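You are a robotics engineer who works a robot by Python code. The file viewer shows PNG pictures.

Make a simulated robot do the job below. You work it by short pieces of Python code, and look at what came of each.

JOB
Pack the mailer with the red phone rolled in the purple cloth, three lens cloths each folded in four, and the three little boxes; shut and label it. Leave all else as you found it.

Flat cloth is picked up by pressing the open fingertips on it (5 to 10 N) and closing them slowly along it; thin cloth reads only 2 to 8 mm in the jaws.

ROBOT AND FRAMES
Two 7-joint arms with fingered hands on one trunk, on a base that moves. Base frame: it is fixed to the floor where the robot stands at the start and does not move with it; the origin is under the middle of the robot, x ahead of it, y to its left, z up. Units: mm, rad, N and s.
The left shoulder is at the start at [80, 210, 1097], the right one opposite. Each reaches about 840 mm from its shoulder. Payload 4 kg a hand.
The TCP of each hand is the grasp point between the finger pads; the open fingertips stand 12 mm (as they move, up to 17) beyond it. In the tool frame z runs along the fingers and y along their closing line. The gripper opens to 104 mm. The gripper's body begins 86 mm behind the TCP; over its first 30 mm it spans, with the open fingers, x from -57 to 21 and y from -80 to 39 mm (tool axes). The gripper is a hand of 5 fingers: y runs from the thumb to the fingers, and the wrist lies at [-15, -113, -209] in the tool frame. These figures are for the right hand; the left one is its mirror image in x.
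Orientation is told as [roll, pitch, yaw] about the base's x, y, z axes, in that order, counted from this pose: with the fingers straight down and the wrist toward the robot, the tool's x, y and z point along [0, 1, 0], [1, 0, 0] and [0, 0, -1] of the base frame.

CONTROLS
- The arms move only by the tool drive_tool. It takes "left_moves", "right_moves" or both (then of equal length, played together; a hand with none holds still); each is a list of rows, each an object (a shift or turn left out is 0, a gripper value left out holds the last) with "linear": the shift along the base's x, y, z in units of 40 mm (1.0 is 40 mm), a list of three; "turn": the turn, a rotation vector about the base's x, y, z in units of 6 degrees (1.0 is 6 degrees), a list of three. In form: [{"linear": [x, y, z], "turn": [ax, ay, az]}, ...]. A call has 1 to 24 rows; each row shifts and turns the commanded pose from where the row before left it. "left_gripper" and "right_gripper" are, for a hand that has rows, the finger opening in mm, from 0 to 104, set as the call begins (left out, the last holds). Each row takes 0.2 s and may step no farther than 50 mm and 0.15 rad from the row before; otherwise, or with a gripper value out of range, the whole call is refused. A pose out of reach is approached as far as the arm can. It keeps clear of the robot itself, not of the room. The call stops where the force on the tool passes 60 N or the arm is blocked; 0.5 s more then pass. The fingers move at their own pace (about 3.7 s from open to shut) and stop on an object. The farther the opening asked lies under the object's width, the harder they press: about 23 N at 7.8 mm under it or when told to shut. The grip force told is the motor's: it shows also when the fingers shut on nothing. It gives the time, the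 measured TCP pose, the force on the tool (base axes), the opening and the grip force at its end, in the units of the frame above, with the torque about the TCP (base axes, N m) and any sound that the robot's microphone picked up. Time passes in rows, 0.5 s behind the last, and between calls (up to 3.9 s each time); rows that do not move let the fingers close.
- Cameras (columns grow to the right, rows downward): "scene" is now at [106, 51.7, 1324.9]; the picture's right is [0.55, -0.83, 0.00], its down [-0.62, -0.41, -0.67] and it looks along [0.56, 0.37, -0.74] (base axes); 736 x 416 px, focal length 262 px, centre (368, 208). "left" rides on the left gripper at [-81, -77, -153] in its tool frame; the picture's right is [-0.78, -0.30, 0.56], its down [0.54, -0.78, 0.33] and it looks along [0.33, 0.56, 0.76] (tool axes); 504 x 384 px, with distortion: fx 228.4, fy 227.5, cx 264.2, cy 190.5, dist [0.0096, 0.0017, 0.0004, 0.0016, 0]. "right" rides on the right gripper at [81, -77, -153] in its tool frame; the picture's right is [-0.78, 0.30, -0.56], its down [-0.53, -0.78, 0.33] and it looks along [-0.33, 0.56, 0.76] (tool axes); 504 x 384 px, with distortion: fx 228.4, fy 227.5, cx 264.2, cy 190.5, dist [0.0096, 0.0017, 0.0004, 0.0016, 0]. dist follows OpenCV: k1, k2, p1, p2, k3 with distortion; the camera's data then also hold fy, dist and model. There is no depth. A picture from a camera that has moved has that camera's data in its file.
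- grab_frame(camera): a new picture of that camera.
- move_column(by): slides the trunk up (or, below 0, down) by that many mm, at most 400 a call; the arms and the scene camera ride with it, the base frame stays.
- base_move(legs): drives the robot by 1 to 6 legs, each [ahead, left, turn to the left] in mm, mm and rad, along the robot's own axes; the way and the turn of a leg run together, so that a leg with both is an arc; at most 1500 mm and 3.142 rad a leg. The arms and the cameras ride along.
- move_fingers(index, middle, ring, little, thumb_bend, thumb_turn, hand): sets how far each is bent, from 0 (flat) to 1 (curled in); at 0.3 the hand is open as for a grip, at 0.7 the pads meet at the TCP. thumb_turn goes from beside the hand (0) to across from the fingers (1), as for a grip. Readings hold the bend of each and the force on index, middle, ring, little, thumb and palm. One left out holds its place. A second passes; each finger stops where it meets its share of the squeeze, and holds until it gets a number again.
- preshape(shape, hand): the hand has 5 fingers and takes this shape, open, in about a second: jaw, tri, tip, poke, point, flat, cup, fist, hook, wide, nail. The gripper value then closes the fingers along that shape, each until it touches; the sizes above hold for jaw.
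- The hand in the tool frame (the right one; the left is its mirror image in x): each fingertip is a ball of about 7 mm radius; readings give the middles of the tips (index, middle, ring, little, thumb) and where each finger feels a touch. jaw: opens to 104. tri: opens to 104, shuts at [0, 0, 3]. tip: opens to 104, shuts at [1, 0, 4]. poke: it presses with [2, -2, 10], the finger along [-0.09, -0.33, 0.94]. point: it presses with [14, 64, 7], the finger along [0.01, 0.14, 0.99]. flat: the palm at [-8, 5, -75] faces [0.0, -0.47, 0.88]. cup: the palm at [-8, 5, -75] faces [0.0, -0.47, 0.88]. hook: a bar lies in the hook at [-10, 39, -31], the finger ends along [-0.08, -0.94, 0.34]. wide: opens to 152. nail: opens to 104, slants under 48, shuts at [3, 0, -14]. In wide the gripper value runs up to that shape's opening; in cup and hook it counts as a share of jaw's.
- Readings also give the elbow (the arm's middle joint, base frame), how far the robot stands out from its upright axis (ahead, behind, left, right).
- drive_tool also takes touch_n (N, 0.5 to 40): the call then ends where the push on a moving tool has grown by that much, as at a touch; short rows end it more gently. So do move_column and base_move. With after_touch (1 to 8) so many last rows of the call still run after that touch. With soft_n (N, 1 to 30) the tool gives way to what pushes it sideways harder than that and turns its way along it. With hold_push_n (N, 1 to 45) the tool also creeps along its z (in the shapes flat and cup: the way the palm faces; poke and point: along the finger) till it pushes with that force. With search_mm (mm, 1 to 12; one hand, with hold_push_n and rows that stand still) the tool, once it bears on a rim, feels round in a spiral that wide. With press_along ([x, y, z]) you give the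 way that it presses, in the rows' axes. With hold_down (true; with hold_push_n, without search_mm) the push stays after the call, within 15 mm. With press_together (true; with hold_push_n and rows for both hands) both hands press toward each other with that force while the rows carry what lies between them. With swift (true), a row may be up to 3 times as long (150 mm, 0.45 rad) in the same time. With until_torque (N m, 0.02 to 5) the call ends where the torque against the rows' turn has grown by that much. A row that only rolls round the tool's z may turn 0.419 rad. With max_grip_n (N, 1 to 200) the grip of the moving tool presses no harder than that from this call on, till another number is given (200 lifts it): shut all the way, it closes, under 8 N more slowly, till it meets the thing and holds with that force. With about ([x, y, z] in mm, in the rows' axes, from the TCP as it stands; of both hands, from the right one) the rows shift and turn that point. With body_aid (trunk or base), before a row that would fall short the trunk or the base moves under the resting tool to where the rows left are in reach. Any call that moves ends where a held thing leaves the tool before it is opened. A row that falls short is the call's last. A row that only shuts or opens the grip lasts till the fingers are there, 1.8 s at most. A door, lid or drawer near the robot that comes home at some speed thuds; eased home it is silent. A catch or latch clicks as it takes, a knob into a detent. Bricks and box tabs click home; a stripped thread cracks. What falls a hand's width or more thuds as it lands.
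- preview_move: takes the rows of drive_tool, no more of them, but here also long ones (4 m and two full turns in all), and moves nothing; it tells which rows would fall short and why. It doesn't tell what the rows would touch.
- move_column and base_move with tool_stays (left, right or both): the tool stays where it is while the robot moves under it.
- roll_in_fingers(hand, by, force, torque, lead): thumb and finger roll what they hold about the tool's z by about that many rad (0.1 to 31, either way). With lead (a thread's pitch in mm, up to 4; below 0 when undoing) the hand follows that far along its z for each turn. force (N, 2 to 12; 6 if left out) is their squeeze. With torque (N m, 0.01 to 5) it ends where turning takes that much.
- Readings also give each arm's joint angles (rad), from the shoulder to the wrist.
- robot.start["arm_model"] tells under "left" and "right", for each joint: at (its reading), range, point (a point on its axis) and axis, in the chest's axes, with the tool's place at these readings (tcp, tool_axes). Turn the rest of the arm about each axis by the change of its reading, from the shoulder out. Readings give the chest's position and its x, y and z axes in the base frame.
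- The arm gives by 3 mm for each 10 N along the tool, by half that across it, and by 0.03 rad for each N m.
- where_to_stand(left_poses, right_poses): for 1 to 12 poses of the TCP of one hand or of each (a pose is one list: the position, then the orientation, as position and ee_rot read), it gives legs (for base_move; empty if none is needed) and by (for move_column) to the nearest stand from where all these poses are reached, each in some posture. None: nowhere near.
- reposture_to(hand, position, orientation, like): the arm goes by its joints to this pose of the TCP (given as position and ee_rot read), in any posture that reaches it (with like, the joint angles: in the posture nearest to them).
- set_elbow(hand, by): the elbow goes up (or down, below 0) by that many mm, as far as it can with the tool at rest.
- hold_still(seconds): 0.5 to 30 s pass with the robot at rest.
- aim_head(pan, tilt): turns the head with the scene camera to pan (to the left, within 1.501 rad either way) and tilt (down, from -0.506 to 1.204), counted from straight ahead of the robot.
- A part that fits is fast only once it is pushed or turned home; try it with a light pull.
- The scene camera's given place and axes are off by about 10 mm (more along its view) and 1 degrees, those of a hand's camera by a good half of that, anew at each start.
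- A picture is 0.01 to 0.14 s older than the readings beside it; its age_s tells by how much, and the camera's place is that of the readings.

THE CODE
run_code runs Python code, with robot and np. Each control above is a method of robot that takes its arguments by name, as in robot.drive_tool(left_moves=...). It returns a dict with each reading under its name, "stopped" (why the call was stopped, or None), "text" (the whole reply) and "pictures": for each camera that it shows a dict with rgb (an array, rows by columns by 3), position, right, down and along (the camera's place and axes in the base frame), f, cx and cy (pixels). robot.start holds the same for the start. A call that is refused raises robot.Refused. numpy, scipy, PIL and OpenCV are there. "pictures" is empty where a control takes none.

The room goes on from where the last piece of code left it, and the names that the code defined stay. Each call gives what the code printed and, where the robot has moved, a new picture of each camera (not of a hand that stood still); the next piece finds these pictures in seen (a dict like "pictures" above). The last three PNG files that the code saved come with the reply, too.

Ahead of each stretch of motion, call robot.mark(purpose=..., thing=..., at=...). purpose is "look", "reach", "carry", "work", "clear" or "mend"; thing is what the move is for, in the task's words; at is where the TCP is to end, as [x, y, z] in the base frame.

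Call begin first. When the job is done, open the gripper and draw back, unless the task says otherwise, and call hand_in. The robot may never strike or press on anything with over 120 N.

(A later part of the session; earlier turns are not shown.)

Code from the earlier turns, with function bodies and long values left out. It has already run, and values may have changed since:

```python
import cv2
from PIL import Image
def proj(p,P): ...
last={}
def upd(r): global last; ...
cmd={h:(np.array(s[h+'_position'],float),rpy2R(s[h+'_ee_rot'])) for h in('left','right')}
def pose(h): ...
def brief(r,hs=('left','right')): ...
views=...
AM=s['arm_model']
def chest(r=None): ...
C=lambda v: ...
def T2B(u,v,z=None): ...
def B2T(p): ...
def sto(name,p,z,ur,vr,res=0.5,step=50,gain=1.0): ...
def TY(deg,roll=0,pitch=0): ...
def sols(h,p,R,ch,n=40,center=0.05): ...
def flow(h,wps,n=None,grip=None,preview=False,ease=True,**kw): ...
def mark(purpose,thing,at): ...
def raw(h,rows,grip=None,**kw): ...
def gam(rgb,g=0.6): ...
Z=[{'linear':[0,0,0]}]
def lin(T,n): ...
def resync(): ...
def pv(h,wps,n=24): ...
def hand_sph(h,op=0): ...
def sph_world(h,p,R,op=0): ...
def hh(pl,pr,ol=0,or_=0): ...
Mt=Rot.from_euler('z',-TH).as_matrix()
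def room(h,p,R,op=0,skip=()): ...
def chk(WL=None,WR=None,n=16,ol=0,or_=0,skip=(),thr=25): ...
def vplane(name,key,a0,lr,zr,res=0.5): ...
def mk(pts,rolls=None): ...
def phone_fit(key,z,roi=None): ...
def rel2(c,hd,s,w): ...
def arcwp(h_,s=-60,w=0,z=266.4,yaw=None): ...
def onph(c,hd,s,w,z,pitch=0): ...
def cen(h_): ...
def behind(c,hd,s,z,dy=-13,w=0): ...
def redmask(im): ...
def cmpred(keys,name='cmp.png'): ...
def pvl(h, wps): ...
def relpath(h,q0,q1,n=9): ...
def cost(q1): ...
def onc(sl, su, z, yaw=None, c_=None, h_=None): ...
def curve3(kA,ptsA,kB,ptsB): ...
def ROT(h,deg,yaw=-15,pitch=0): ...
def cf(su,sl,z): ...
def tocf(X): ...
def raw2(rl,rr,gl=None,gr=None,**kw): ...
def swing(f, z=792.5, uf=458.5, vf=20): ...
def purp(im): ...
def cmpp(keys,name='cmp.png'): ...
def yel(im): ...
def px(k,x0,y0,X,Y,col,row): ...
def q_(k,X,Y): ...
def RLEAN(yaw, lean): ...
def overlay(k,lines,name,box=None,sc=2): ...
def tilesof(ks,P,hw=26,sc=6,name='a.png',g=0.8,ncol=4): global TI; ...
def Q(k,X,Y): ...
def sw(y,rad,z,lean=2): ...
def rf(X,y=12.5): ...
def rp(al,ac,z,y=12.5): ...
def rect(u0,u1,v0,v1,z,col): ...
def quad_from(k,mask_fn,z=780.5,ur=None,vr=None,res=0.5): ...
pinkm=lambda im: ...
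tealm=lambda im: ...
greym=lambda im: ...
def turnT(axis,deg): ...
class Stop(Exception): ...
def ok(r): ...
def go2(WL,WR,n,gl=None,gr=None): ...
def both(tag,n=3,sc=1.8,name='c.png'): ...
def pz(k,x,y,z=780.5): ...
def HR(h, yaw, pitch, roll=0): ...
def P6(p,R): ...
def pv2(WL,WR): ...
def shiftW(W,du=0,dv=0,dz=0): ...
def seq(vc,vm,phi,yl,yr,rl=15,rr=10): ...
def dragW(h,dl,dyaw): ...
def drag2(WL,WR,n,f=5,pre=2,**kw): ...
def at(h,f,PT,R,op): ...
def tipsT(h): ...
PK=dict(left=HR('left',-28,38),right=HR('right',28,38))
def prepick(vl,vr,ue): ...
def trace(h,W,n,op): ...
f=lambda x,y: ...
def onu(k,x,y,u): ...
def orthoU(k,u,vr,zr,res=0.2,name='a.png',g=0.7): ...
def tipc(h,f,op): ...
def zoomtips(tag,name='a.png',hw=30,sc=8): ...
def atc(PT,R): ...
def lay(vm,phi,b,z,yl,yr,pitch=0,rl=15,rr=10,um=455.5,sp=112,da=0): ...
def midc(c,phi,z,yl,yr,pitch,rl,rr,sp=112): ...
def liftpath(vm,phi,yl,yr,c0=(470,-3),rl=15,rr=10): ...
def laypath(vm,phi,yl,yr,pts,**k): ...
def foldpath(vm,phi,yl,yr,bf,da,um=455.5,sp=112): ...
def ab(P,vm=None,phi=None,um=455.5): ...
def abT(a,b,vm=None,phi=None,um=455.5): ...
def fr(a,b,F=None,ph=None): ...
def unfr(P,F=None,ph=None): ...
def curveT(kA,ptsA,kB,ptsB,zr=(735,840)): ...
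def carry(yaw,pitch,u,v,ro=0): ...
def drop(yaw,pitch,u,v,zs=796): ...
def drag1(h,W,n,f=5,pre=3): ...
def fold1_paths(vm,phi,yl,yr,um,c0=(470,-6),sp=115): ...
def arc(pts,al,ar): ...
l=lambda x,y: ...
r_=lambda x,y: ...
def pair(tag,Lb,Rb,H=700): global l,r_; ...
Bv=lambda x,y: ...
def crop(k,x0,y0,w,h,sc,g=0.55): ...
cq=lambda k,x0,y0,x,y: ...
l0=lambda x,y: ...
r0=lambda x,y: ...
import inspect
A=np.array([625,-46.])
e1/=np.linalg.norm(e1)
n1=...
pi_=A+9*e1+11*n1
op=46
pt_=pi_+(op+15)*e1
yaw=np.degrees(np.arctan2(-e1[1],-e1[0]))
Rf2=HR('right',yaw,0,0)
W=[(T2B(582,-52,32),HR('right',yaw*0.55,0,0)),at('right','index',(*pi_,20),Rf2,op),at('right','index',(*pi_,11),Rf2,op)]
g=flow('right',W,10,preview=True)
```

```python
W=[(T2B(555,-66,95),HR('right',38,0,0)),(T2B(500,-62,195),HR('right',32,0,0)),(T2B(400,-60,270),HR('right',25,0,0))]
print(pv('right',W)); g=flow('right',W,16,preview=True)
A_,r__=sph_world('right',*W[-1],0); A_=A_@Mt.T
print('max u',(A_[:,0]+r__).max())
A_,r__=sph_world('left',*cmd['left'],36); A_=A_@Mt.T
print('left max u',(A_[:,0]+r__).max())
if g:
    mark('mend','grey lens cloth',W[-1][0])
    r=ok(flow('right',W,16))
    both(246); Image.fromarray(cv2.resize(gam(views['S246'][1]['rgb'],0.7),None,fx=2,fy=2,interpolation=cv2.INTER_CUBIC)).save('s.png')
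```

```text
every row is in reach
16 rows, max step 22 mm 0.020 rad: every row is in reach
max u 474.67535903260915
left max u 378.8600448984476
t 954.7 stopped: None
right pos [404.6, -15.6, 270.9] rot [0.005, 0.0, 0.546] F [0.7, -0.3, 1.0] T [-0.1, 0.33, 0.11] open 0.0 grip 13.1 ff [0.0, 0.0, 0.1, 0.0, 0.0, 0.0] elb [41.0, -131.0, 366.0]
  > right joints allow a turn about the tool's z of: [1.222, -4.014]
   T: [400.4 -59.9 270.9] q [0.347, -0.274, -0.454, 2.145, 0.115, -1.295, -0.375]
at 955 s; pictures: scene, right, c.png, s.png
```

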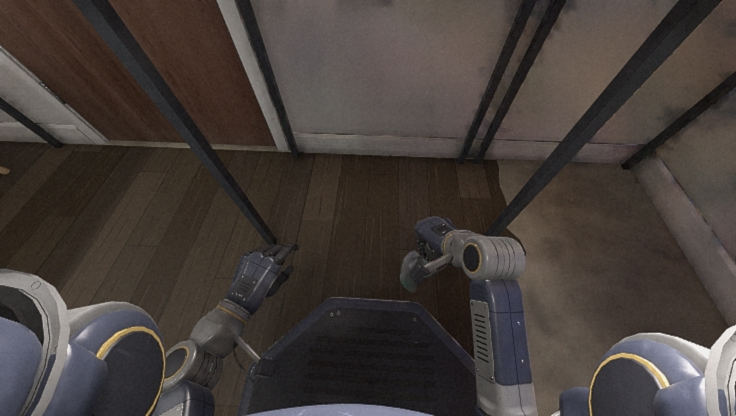

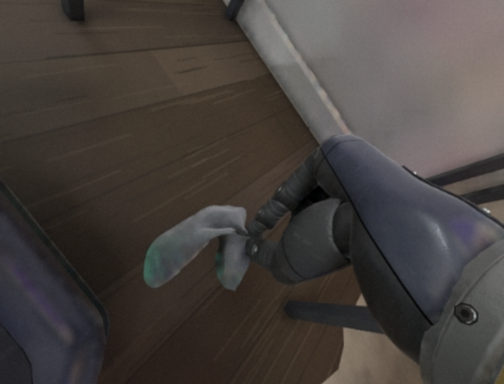

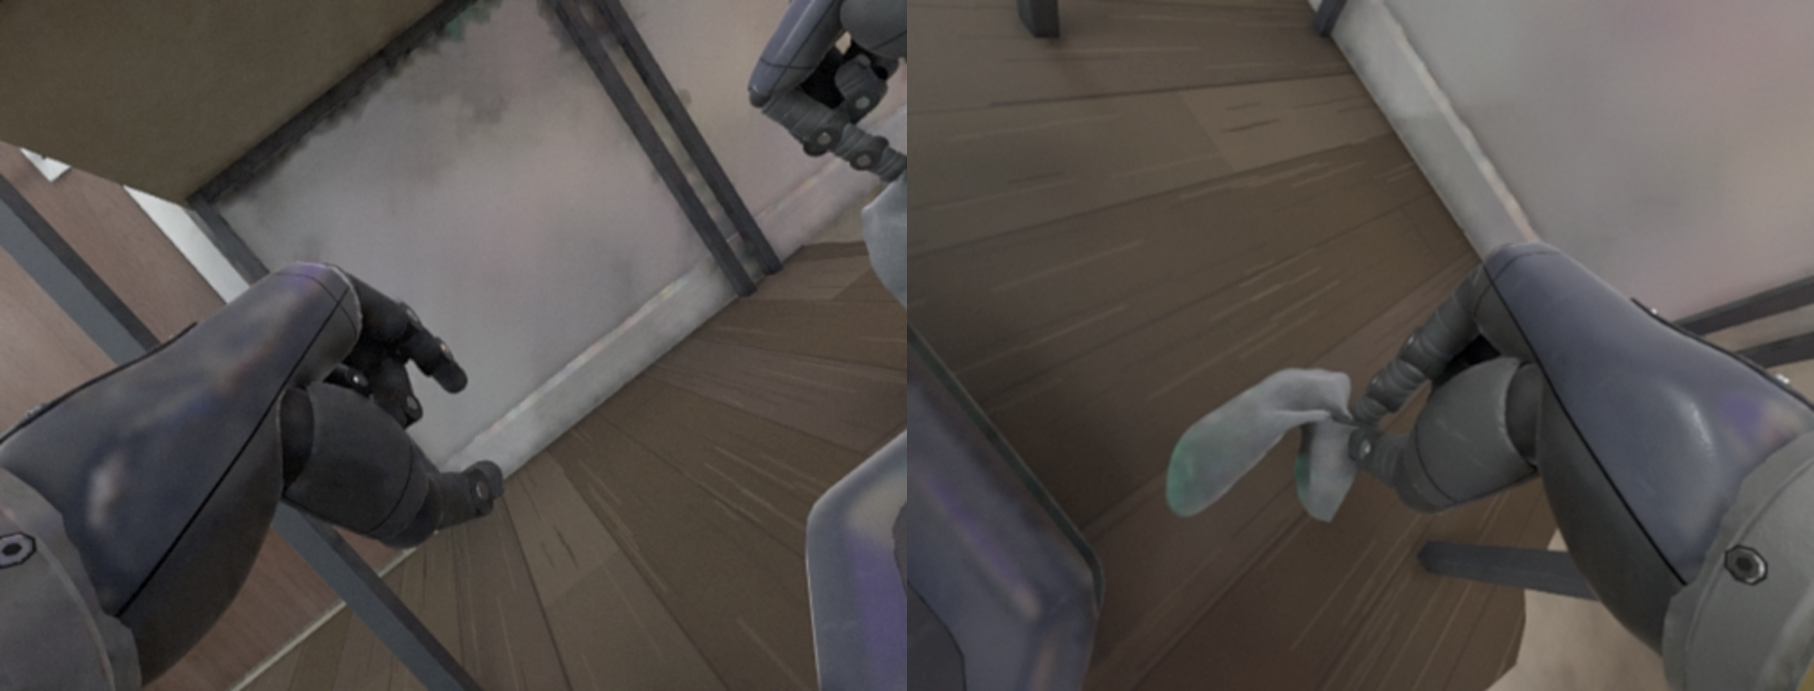

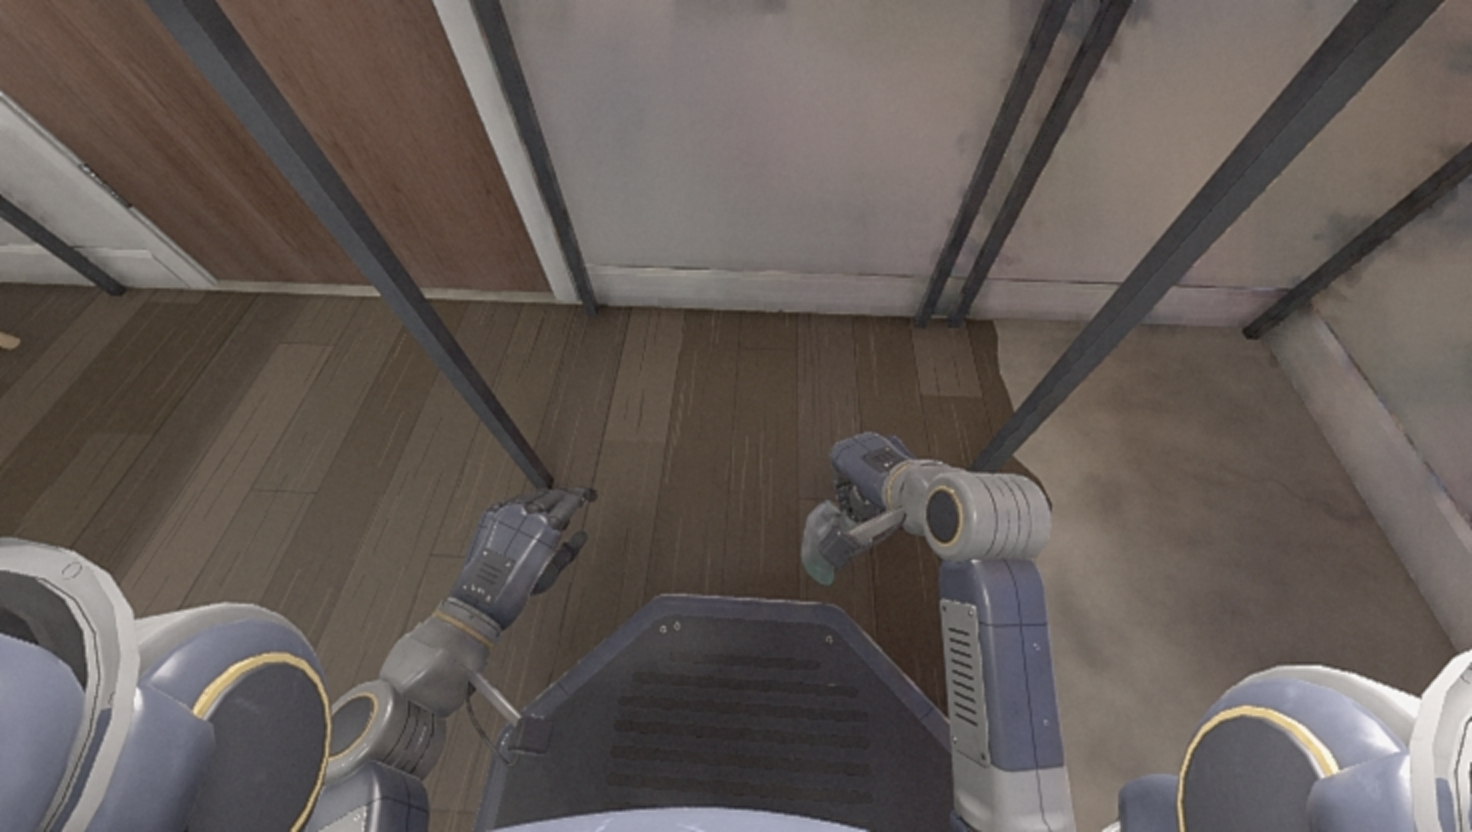

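```python
W=[(T2B(368,-55,290),HR('right',25,0,0))]
r=ok(flow('right',W,4))
A_,r__=sph_world('right',*pose('right'),0); A_=A_@Mt.T
print('max u',(A_[:,0]+r__).max(), last['trunk travel left (down, up)'], last['chest position'])
mark('mend','grey lens cloth',T2B(368,-55,975))
r=upd(robot.move_column(by=400)); brief(r,('right',)); resync()
if not r['stopped']:
    r=upd(robot.move_column(by=285)); brief(r); resync()
print(last['trunk travel left (down, up)'], last['chest position'],B2T(last['right_position']),B2T(last['left_position']))
both(247); Image.fromarray(cv2.resize(gam(views['S247'][1]['rgb'],0.7),None,fx=2,fy=2,interpolation=cv2.INTER_CUBIC)).save('s.png')
```

```text
t 956.6 stopped: None
right pos [371.7, -14.0, 291.3] rot [0.005, 0.0, 0.546] F [-0.2, -0.2, 1.4] T [-0.06, 0.14, 0.16] open 0.0 grip 12.8 ff [0.0, 0.0, 0.1, 0.0, 0.0, 0.1] elb [11.0, -123.0, 379.0]
  > right joints allow a turn about the tool's z of: [1.047, -1.222]
   T: [367.9 -54.7 291.3] q [0.356, -0.387, -0.489, 2.276, 0.058, -1.325, -0.386]
max u 442.6985661684196 [-25.0, 815.0] [36.1, 54.4, 649.5]
t 962.0 stopped: None
right pos [372.1, -13.4, 689.4] rot [0.005, 0.002, 0.548] F [-1.7, -0.2, 0.7] T [-0.07, -0.17, 0.04] open 0.0 grip 13.0 ff [0.0, 0.0, 0.1, 0.0, 0.0, 0.0] elb [11.0, -123.0, 778.0]
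t 965.9 stopped: None
left pos [315.3, 265.7, 1008.5] rot [-0.004, -0.78, -0.236] F [0.7, 0.0, -0.4] T [0.13, -0.25, -0.04] open 35.7 grip 0.1 ff [0.1, 0.0, 0.0, 0.0, 0.0, 0.0] elb [-140.0, 175.0, 1170.0]
right pos [371.6, -13.8, 974.8] rot [0.005, 0.002, 0.548] F [0.1, -1.6, 0.7] T [0.18, 0.11, 0.24] open 0.0 grip 13.2 ff [0.0, 0.0, 0.1, 0.0, 0.0, 0.1] elb [10.0, -123.0, 1064.0]
[-710.0, 130.0] [36.1, 54.5, 1334.7] [367.8 -54.5 974.8] [ 342.6  229.5 1008.5]
at 966 s; pictures: scene, right, left, c.png, s.png
```

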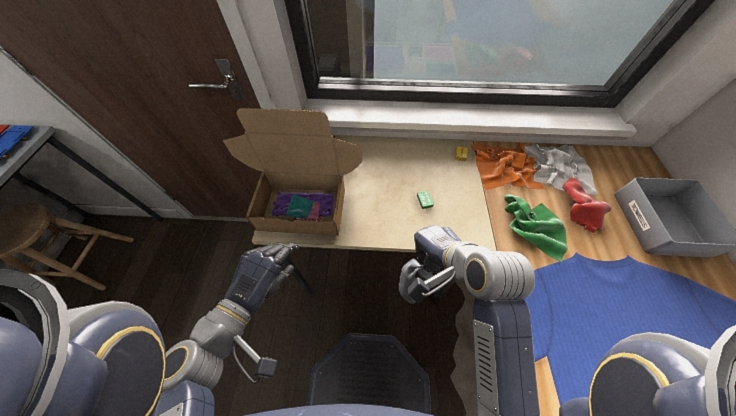

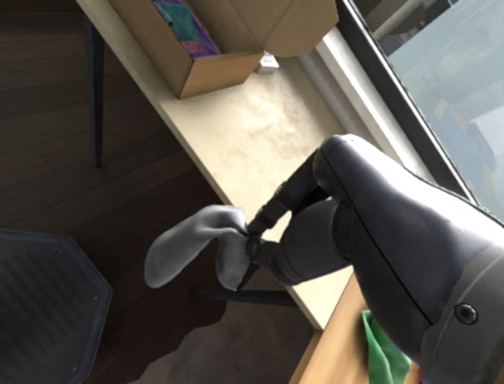

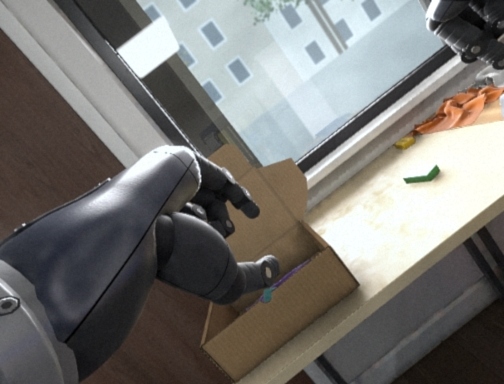

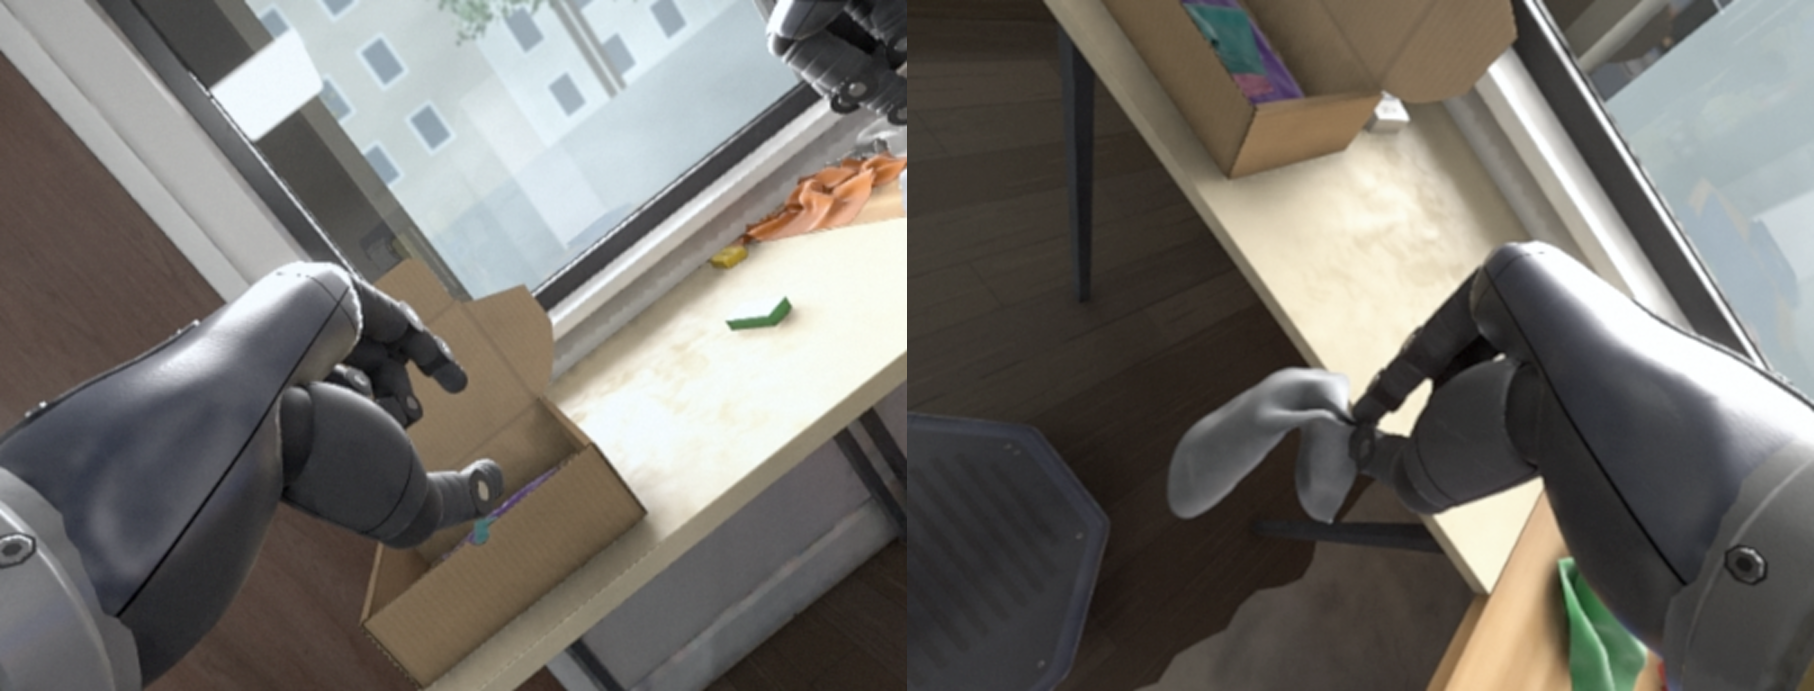

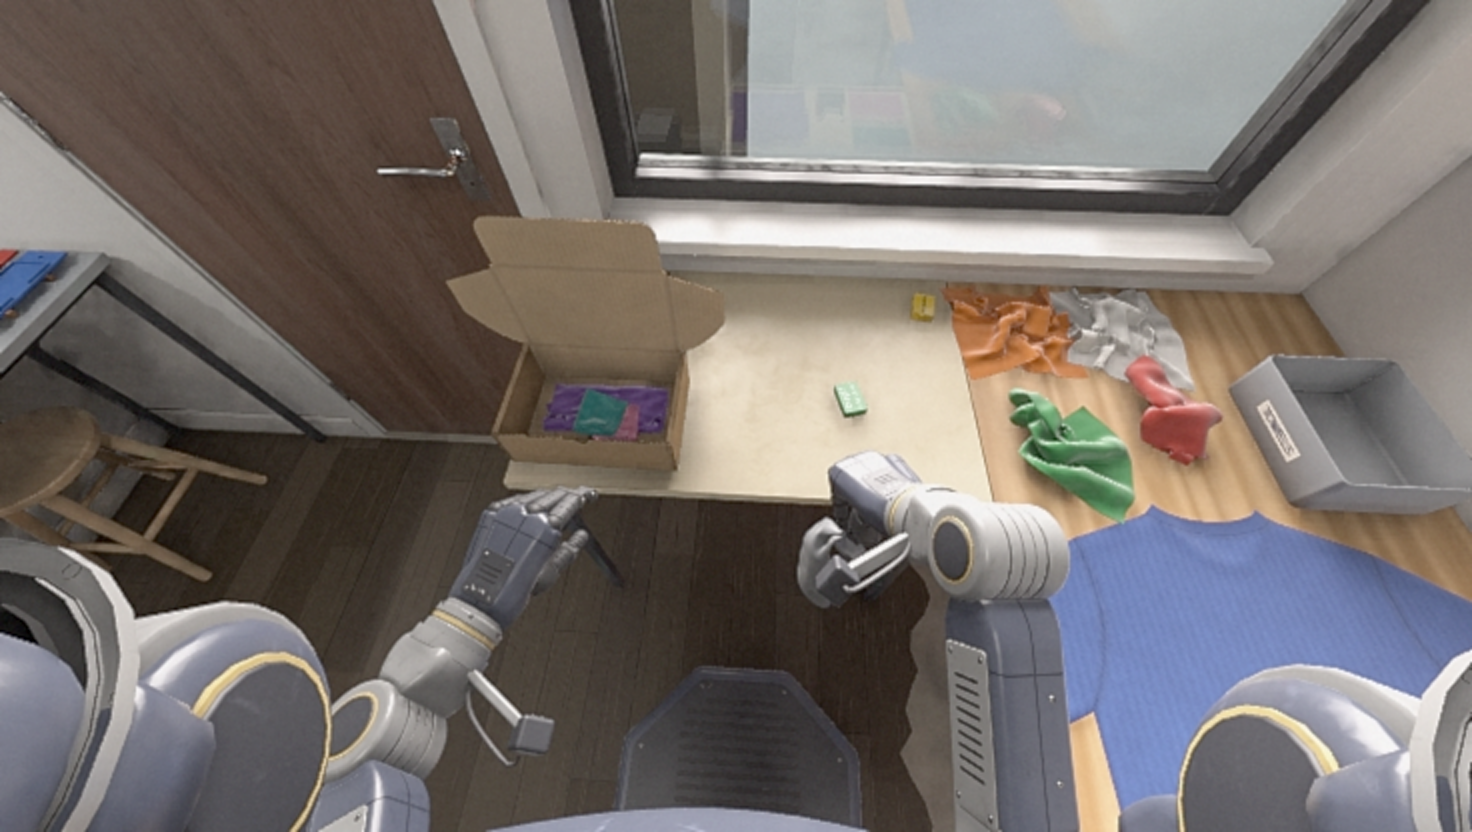

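```python
print(last['robot x, y, heading'],B2T(np.r_[last['robot x, y, heading'][:2],0]),TY)
mark('mend','grey lens cloth',T2B(534,-57,975))
r=upd(robot.base_move(legs=[[166,-3,0]])); brief(r); resync()
print(last['robot x, y, heading'],B2T(np.r_[last['robot x, y, heading'][:2],0]),B2T(last['right_position']),B2T(last['left_position']))
both(248); Image.fromarray(cv2.resize(gam(views['S248'][1]['rgb'],0.7),None,fx=2,fy=2,interpolation=cv2.INTER_CUBIC)).save('s.png')
```

```text
[38.0, 58.1, 0.11] [44.1 53.6  0. ] <function TY at 0x7f5f10b9fc40>
t 968.4 stopped: None
left pos [480.5, 281.4, 1008.7] rot [-0.004, -0.778, -0.236] F [-0.2, 0.1, -0.7] T [-0.17, -0.21, -0.27] open 35.7 grip 0.0 ff [0.1, 0.0, 0.0, 0.0, 0.0, 0.1] elb [23.0, 191.0, 1170.0]
right pos [537.1, 2.0, 975.2] rot [0.005, 0.002, 0.548] F [-1.0, 0.4, 0.5] T [-0.35, -0.01, -0.01] open 0.0 grip 12.9 ff [0.1, 0.0, 0.0, 0.1, 0.1, 0.0] elb [174.0, -108.0, 1064.0]
[199.8, 69.0, 0.115] [206.2  46.7   0. ] [534.1 -57.  975.2] [ 508.5  227.  1008.7]
at 969 s; pictures: scene, right, left, c.png, s.png
```

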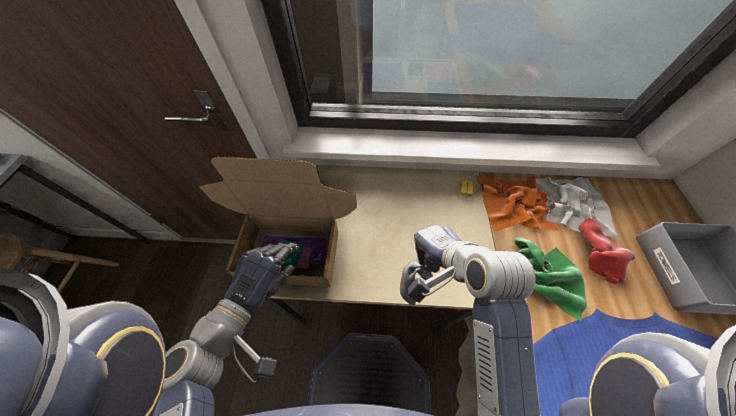

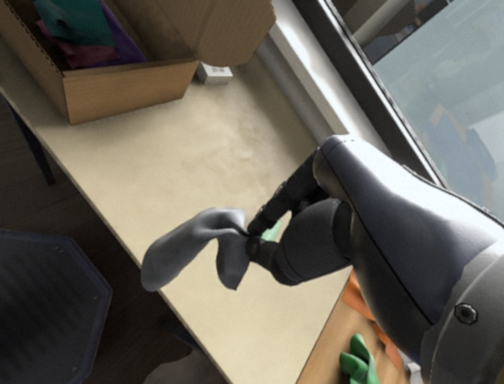

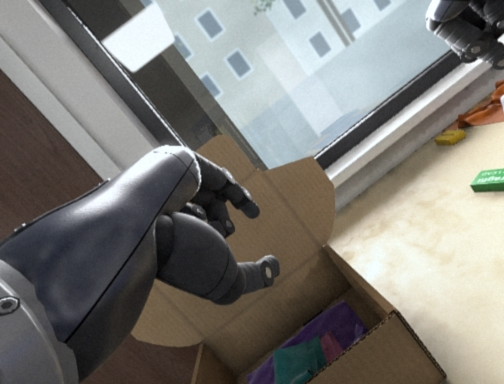

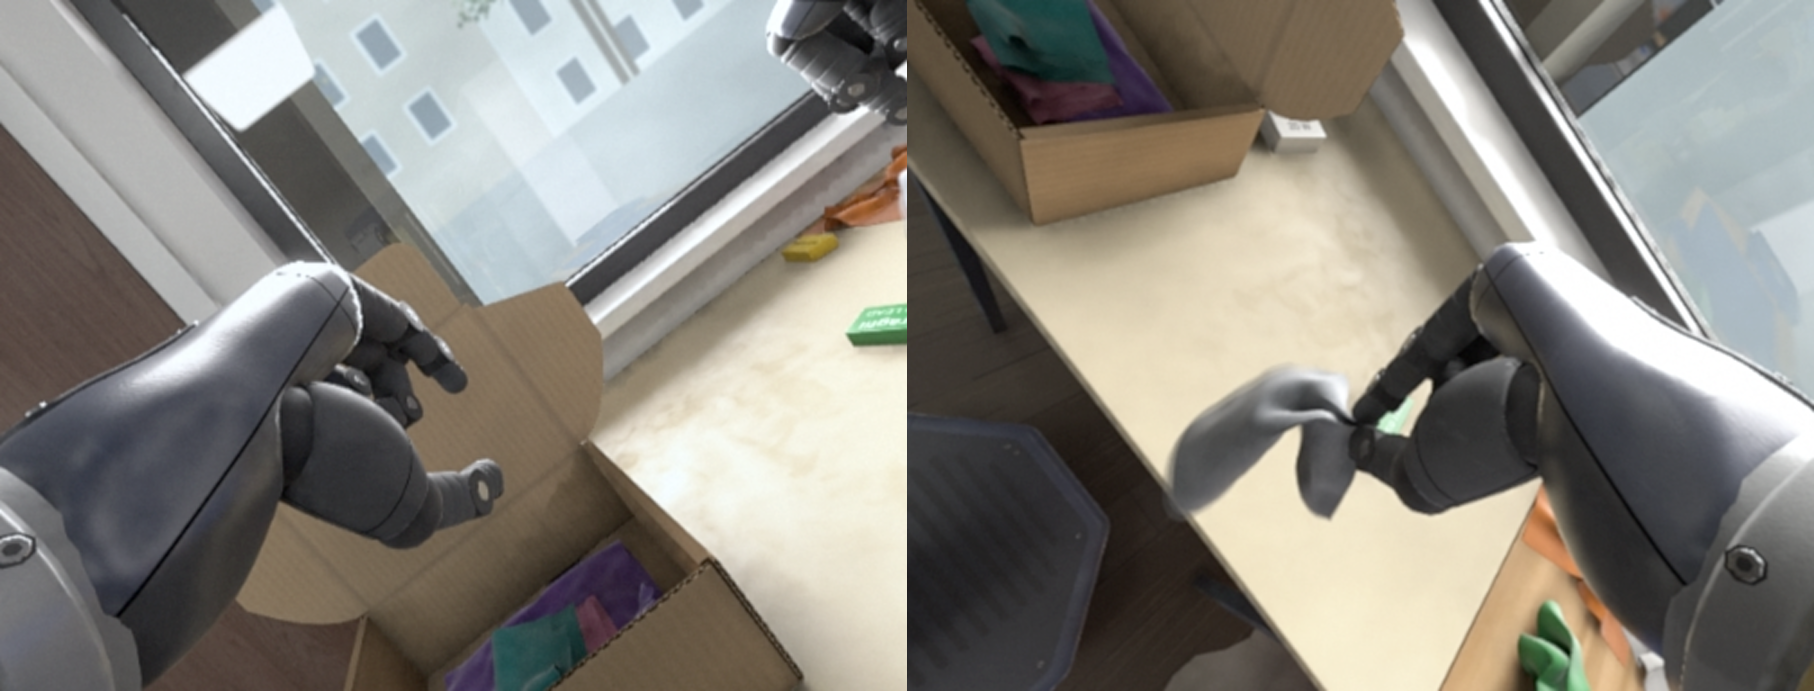

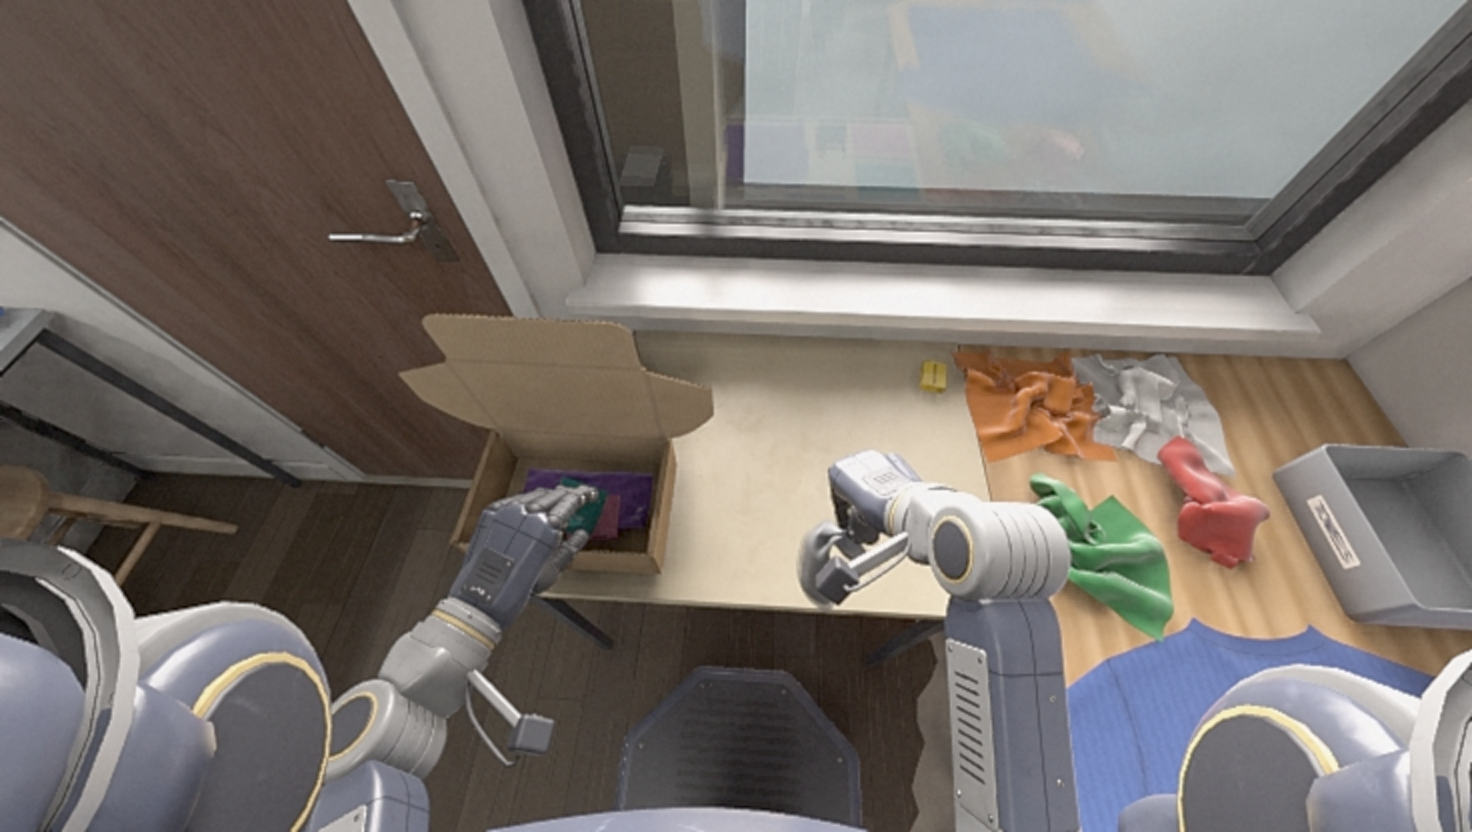

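```python
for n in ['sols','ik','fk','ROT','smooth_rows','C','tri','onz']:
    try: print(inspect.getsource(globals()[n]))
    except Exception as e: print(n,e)
for x,y in ((1000,275),(1150,460),(1280,625)): print(pz('R248',*f(x-907,y),780))
print(pz('R248',*f(1033-907,222),780))
print(last['left_joint angles'],last['right_joint angles'])
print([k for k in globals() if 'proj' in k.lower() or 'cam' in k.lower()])
```

```text
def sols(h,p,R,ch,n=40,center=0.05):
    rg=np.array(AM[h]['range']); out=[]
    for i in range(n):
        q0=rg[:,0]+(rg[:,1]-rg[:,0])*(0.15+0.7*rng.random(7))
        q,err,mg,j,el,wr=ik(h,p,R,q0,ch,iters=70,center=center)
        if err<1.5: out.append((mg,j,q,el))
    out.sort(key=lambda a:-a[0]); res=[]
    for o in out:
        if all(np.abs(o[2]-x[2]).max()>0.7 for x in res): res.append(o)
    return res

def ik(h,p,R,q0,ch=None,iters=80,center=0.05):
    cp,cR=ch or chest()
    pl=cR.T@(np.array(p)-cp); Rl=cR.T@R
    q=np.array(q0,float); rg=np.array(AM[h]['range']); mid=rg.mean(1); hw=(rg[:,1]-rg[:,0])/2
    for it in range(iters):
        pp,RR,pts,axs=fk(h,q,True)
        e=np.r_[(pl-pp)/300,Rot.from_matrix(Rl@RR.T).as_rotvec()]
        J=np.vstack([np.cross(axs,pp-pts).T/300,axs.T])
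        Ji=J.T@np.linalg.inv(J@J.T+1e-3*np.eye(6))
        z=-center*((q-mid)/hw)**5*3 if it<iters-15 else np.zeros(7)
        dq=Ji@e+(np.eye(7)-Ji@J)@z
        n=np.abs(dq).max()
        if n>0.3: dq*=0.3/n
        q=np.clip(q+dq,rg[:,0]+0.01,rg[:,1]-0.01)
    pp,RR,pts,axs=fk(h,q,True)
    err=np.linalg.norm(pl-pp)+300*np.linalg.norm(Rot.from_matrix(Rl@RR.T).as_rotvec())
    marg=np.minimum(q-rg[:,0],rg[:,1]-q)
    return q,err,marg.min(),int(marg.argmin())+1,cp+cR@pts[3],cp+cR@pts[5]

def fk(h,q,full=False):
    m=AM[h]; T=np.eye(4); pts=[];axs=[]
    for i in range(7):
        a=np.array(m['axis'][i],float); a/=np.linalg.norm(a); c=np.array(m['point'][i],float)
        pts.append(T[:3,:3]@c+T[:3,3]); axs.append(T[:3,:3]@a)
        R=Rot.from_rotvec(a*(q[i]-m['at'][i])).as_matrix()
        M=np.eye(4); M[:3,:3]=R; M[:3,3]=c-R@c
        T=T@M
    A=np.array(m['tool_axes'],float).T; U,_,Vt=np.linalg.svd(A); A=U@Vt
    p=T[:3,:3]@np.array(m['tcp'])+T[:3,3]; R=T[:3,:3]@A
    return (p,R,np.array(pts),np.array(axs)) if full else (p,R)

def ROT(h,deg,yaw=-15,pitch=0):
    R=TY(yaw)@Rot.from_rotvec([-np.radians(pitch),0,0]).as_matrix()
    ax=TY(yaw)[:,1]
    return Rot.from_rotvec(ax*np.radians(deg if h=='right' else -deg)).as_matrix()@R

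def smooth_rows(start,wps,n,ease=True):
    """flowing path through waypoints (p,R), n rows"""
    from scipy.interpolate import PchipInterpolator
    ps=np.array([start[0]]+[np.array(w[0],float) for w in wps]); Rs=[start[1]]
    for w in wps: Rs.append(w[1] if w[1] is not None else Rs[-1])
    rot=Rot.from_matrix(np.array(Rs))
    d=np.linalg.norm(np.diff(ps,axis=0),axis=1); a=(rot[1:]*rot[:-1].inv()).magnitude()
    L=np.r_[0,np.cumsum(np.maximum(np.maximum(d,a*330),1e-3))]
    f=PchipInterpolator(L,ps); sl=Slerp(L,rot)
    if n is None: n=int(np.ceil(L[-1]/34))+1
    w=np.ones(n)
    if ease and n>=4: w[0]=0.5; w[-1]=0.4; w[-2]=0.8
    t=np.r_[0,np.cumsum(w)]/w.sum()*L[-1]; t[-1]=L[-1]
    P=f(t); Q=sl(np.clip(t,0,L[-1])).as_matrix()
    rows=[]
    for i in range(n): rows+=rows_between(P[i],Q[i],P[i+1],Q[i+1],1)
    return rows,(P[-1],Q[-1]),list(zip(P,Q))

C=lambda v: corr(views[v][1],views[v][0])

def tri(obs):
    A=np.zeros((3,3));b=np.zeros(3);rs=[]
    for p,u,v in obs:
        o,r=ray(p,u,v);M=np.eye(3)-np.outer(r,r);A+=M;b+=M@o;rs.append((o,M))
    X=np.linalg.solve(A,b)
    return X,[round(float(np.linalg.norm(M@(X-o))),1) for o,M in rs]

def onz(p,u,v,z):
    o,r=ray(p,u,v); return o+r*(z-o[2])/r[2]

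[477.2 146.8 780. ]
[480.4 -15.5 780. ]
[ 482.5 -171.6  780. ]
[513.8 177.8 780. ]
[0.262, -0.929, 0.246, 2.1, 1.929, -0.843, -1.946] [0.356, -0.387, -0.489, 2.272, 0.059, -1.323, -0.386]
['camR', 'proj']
at 969 s; pictures: none, as the robot has not moved
```

```python
print(AM['left']['range'])
ch=chest()
poses={'PK':(T2B(469,55,770),PK['left']),'fold2':(T2B(468,35,779),HR('left',2,42)),'fold2end':(T2B(477,29,804),HR('left',-5,-22,-5)),'look':(T2B(470,90,860),HR('left',-35,30)),'mailer':(T2B(600,280,860),HR('left',-80,24))}
for k,(p,R) in poses.items():
    print(k)
    for mg,j,q,el in sols('left',p,R,ch,n=24): print('   ',round(mg,2),j,q.round(2),B2T(el).round())
```

```text
[[-1.8675, 1.8675], [-1.15192, 2.16421], [-2.56563, 2.56563], [0.03491, 2.56563], [-2.86234, 2.86234], [-2.00713, 2.00713], [-3.00197, 3.00197]]
PK
    0.73 2 [-1.  -0.4 -0.2  1.2  1.   0.8 -0.7] [ 216.  380. 1070.]
    0.65 2 [-0.3 -0.5 -0.3  1.2  0.3  0.7 -0.3] [ 136.  318. 1082.]
    0.59 1 [-1.3 -0.4 -0.1  1.2 -1.9 -0.9  2.4] [ 247.  389. 1068.]
    0.54 2 [ 0.2 -0.6 -0.3  1.2 -0.6  0.7  0.2] [ 102.  222. 1099.]
    0.31 7 [ 0.9 -0.7 -0.2  1.2  1.6 -1.1 -2.7] [ 158.   84. 1124.]
fold2
    0.72 2 [ 0.3 -0.4 -1.1  0.9  0.9  1.2 -0.8] [ 151.  238. 1067.]
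    0.61 6 [-0.  -0.2 -1.3  0.9 -1.8 -1.4  2.3] [ 214.  277. 1044.]
    0.45 2 [ 0.7 -0.7 -0.7  0.9 -0.   1.  -0.4] [ 119.  136. 1116.]
    0.4 6 [-1.1 -0.  -0.7  0.9 -1.3 -1.6  2.3] [ 286.  282. 1035.]
fold2end
    0.74 6 [ 0.8 -0.4 -1.4  1.5 -0.6 -1.3  0.5] [ 194.  183. 1058.]
    0.59 6 [-1.1  0.   0.1  1.5 -0.3 -1.4  0.9] [ 275.  271. 1035.]
    0.58 6 [-0.3  0.  -0.7  1.5 -0.2 -1.4  0.9] [ 277.  272. 1035.]
    0.39 3 [-0.   1.  -2.2  1.5 -2.5  1.2 -1.2] [ 545.  272. 1184.]
    0.14 1 [-1.7  1.2  2.4  1.5 -1.1 -0.6 -0.2] [ 229.  -23. 1239.]
    0.01 3 [-1.5  1.4  2.6  1.5  1.9  0.3  2.7] [ 286.  -41. 1284.]
look
    0.41 2 [-0.9 -0.8 -0.   1.8  1.1  0.3 -1. ] [ 153.  429. 1128.]
    0.38 2 [-0.3 -0.8 -0.1  1.8 -0.8  0.2  0.6] [  76.  330. 1133.]
    0.34 2 [ 0.2 -0.8 -0.1  1.8  1.7 -0.6 -2.1] [  57.  217. 1144.]
    0.3 2 [ 0.5 -0.8 -0.2  1.8 -1.7  0.8  1. ] [  73.  147. 1152.]
mailer
    0.55 3 [ 1.3  1.  -2.   1.1 -0.8  1.1  1.1] [ 333.  503. 1171.]
    0.4 6 [ 1.3  0.4 -1.1  1.1  1.4 -1.6 -1.9] [ 302.  372. 1058.]
    0.31 6 [ 1.1  0.4 -0.8  1.1 -1.9  1.7  1.2] [ 311.  346. 1049.]
    0.23 6 [0.1 1.1 2.3 1.1 2.  1.8 0.2] [ 565.  262. 1223.]
    0.2 6 [ 0.8  0.3 -0.3  1.1  1.1 -1.8 -1.9] [ 328.  312. 1043.]
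    0.12 1 [-1.7 -0.7  1.5  1.1 -1.3  1.3  1.2] [ 299.  449. 1105.]
at 969 s; pictures: none, as the robot has not moved
```

```python
def camat(h,p,R):
    sx=1 if h=='right' else -1
    d=dict(views[('R' if h=='right' else 'L')+'248'][1]); 
    d['position']=p+R@np.array([81*sx,-77,-153.]); d['right']=R@np.array([-0.78,0.30*sx,-0.56*sx]); d['down']=R@np.array([-0.535*sx,-0.78,0.33]); d['along']=R@np.array([-0.33*sx,0.56,0.76]); return d
pts=[T2B(534,-57,970),T2B(534,-57,890),T2B(534,-57,810)]
for PT,yaw,pit in (((470,170,925),-50,15),((480,150,900),-45,15),((470,150,910),-35,20),((480,140,900),-60,20),((460,140,900),-30,25)):
    p=T2B(*PT); R=HR('left',yaw,pit); c=camat('left',p,R)
    print(PT,yaw,pit,B2T(c['position']).round(),proj(c,pts).round().tolist(),pv('left',[(p,R)],12))
    chk([(p,R)],None,12,30,0)
```

```text
(470, 170, 925) -50 15 [ 335.  205. 1053.] [[277.0, 44.0], [309.0, 93.0], [333.0, 131.0]] every row is in reach
hand-hand min (167, 7, 6) row 12 | tcp dist [287, 279, 268, 259, 251, 244, 241]
   left {}
   right {}
(480, 150, 900) -45 15 [ 342.  173. 1028.] [[277.0, 20.0], [314.0, 81.0], [340.0, 124.0]] every row is in reach
hand-hand min (149, 7, 6) row 12 | tcp dist [287, 275, 261, 249, 238, 230, 227]
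   left {}
   right {}
(470, 150, 910) -35 20 [ 321.  155. 1027.] [[311.0, 25.0], [344.0, 87.0], [369.0, 132.0]] every row is in reach
hand-hand min (156, 7, 6) row 12 | tcp dist [287, 276, 262, 249, 239, 230, 226]
   left {}
   right {}
(480, 140, 900) -60 20 [ 348.  207. 1017.] [[247.0, 67.0], [284.0, 115.0], [312.0, 152.0]] every row is in reach
hand-hand min (144, 7, 6) row 12 | tcp dist [287, 274, 258, 244, 232, 222, 218]
   left {}
   right {}
(460, 140, 900) -30 25 [ 303.  137. 1006.] [[314.0, 29.0], [349.0, 91.0], [376.0, 139.0]] every row is in reach
hand-hand min (158, 7, 6) row 12 | tcp dist [287, 274, 259, 246, 235, 227, 223]
   left {}
   right {}
at 971 s; pictures: scene
```

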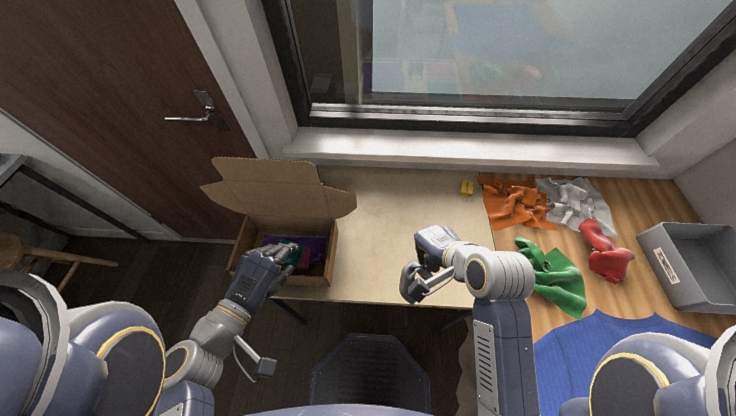

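```python
W=[(T2B(495,170,960),HR('left',-34,32)),(T2B(482,115,900),HR('left',-46,20))]
chk(W,None,10,30,0)
if flow('left',W,9,preview=True):
    mark('reach','grey lens cloth',W[-1][0])
    r=ok(flow('left',W,9,grip=30))
    both(249,n=5)
    Image.fromarray(pair(249,(240,0,400,190),(130,170,280,310),H=850)).save('z.png')
```

```text
hand-hand min (121, 7, 6) row 10 | tcp dist [287, 268, 243, 221, 202, 195]
   left {}
   right {}
9 rows, max step 23 mm 0.081 rad: every row is in reach
t 972.8 stopped: None
left pos [464.9, 167.7, 900.3] rot [0.005, -0.349, -0.696] F [0.2, -0.7, 2.7] T [0.27, 0.16, 0.03] open 30.3 grip 0.1 ff [0.1, 0.1, 0.1, 0.0, 0.0, 0.0] elb [44.0, 272.0, 1122.0]
  > left joints allow a turn about the tool's z of: [1.92, -0.524]
   T: [480.5 115.7 900.3] q [-0.038, -0.719, -0.003, 2.009, 1.018, -0.747, -1.36]
at 973 s; pictures: scene, left, c.png, z.png
```

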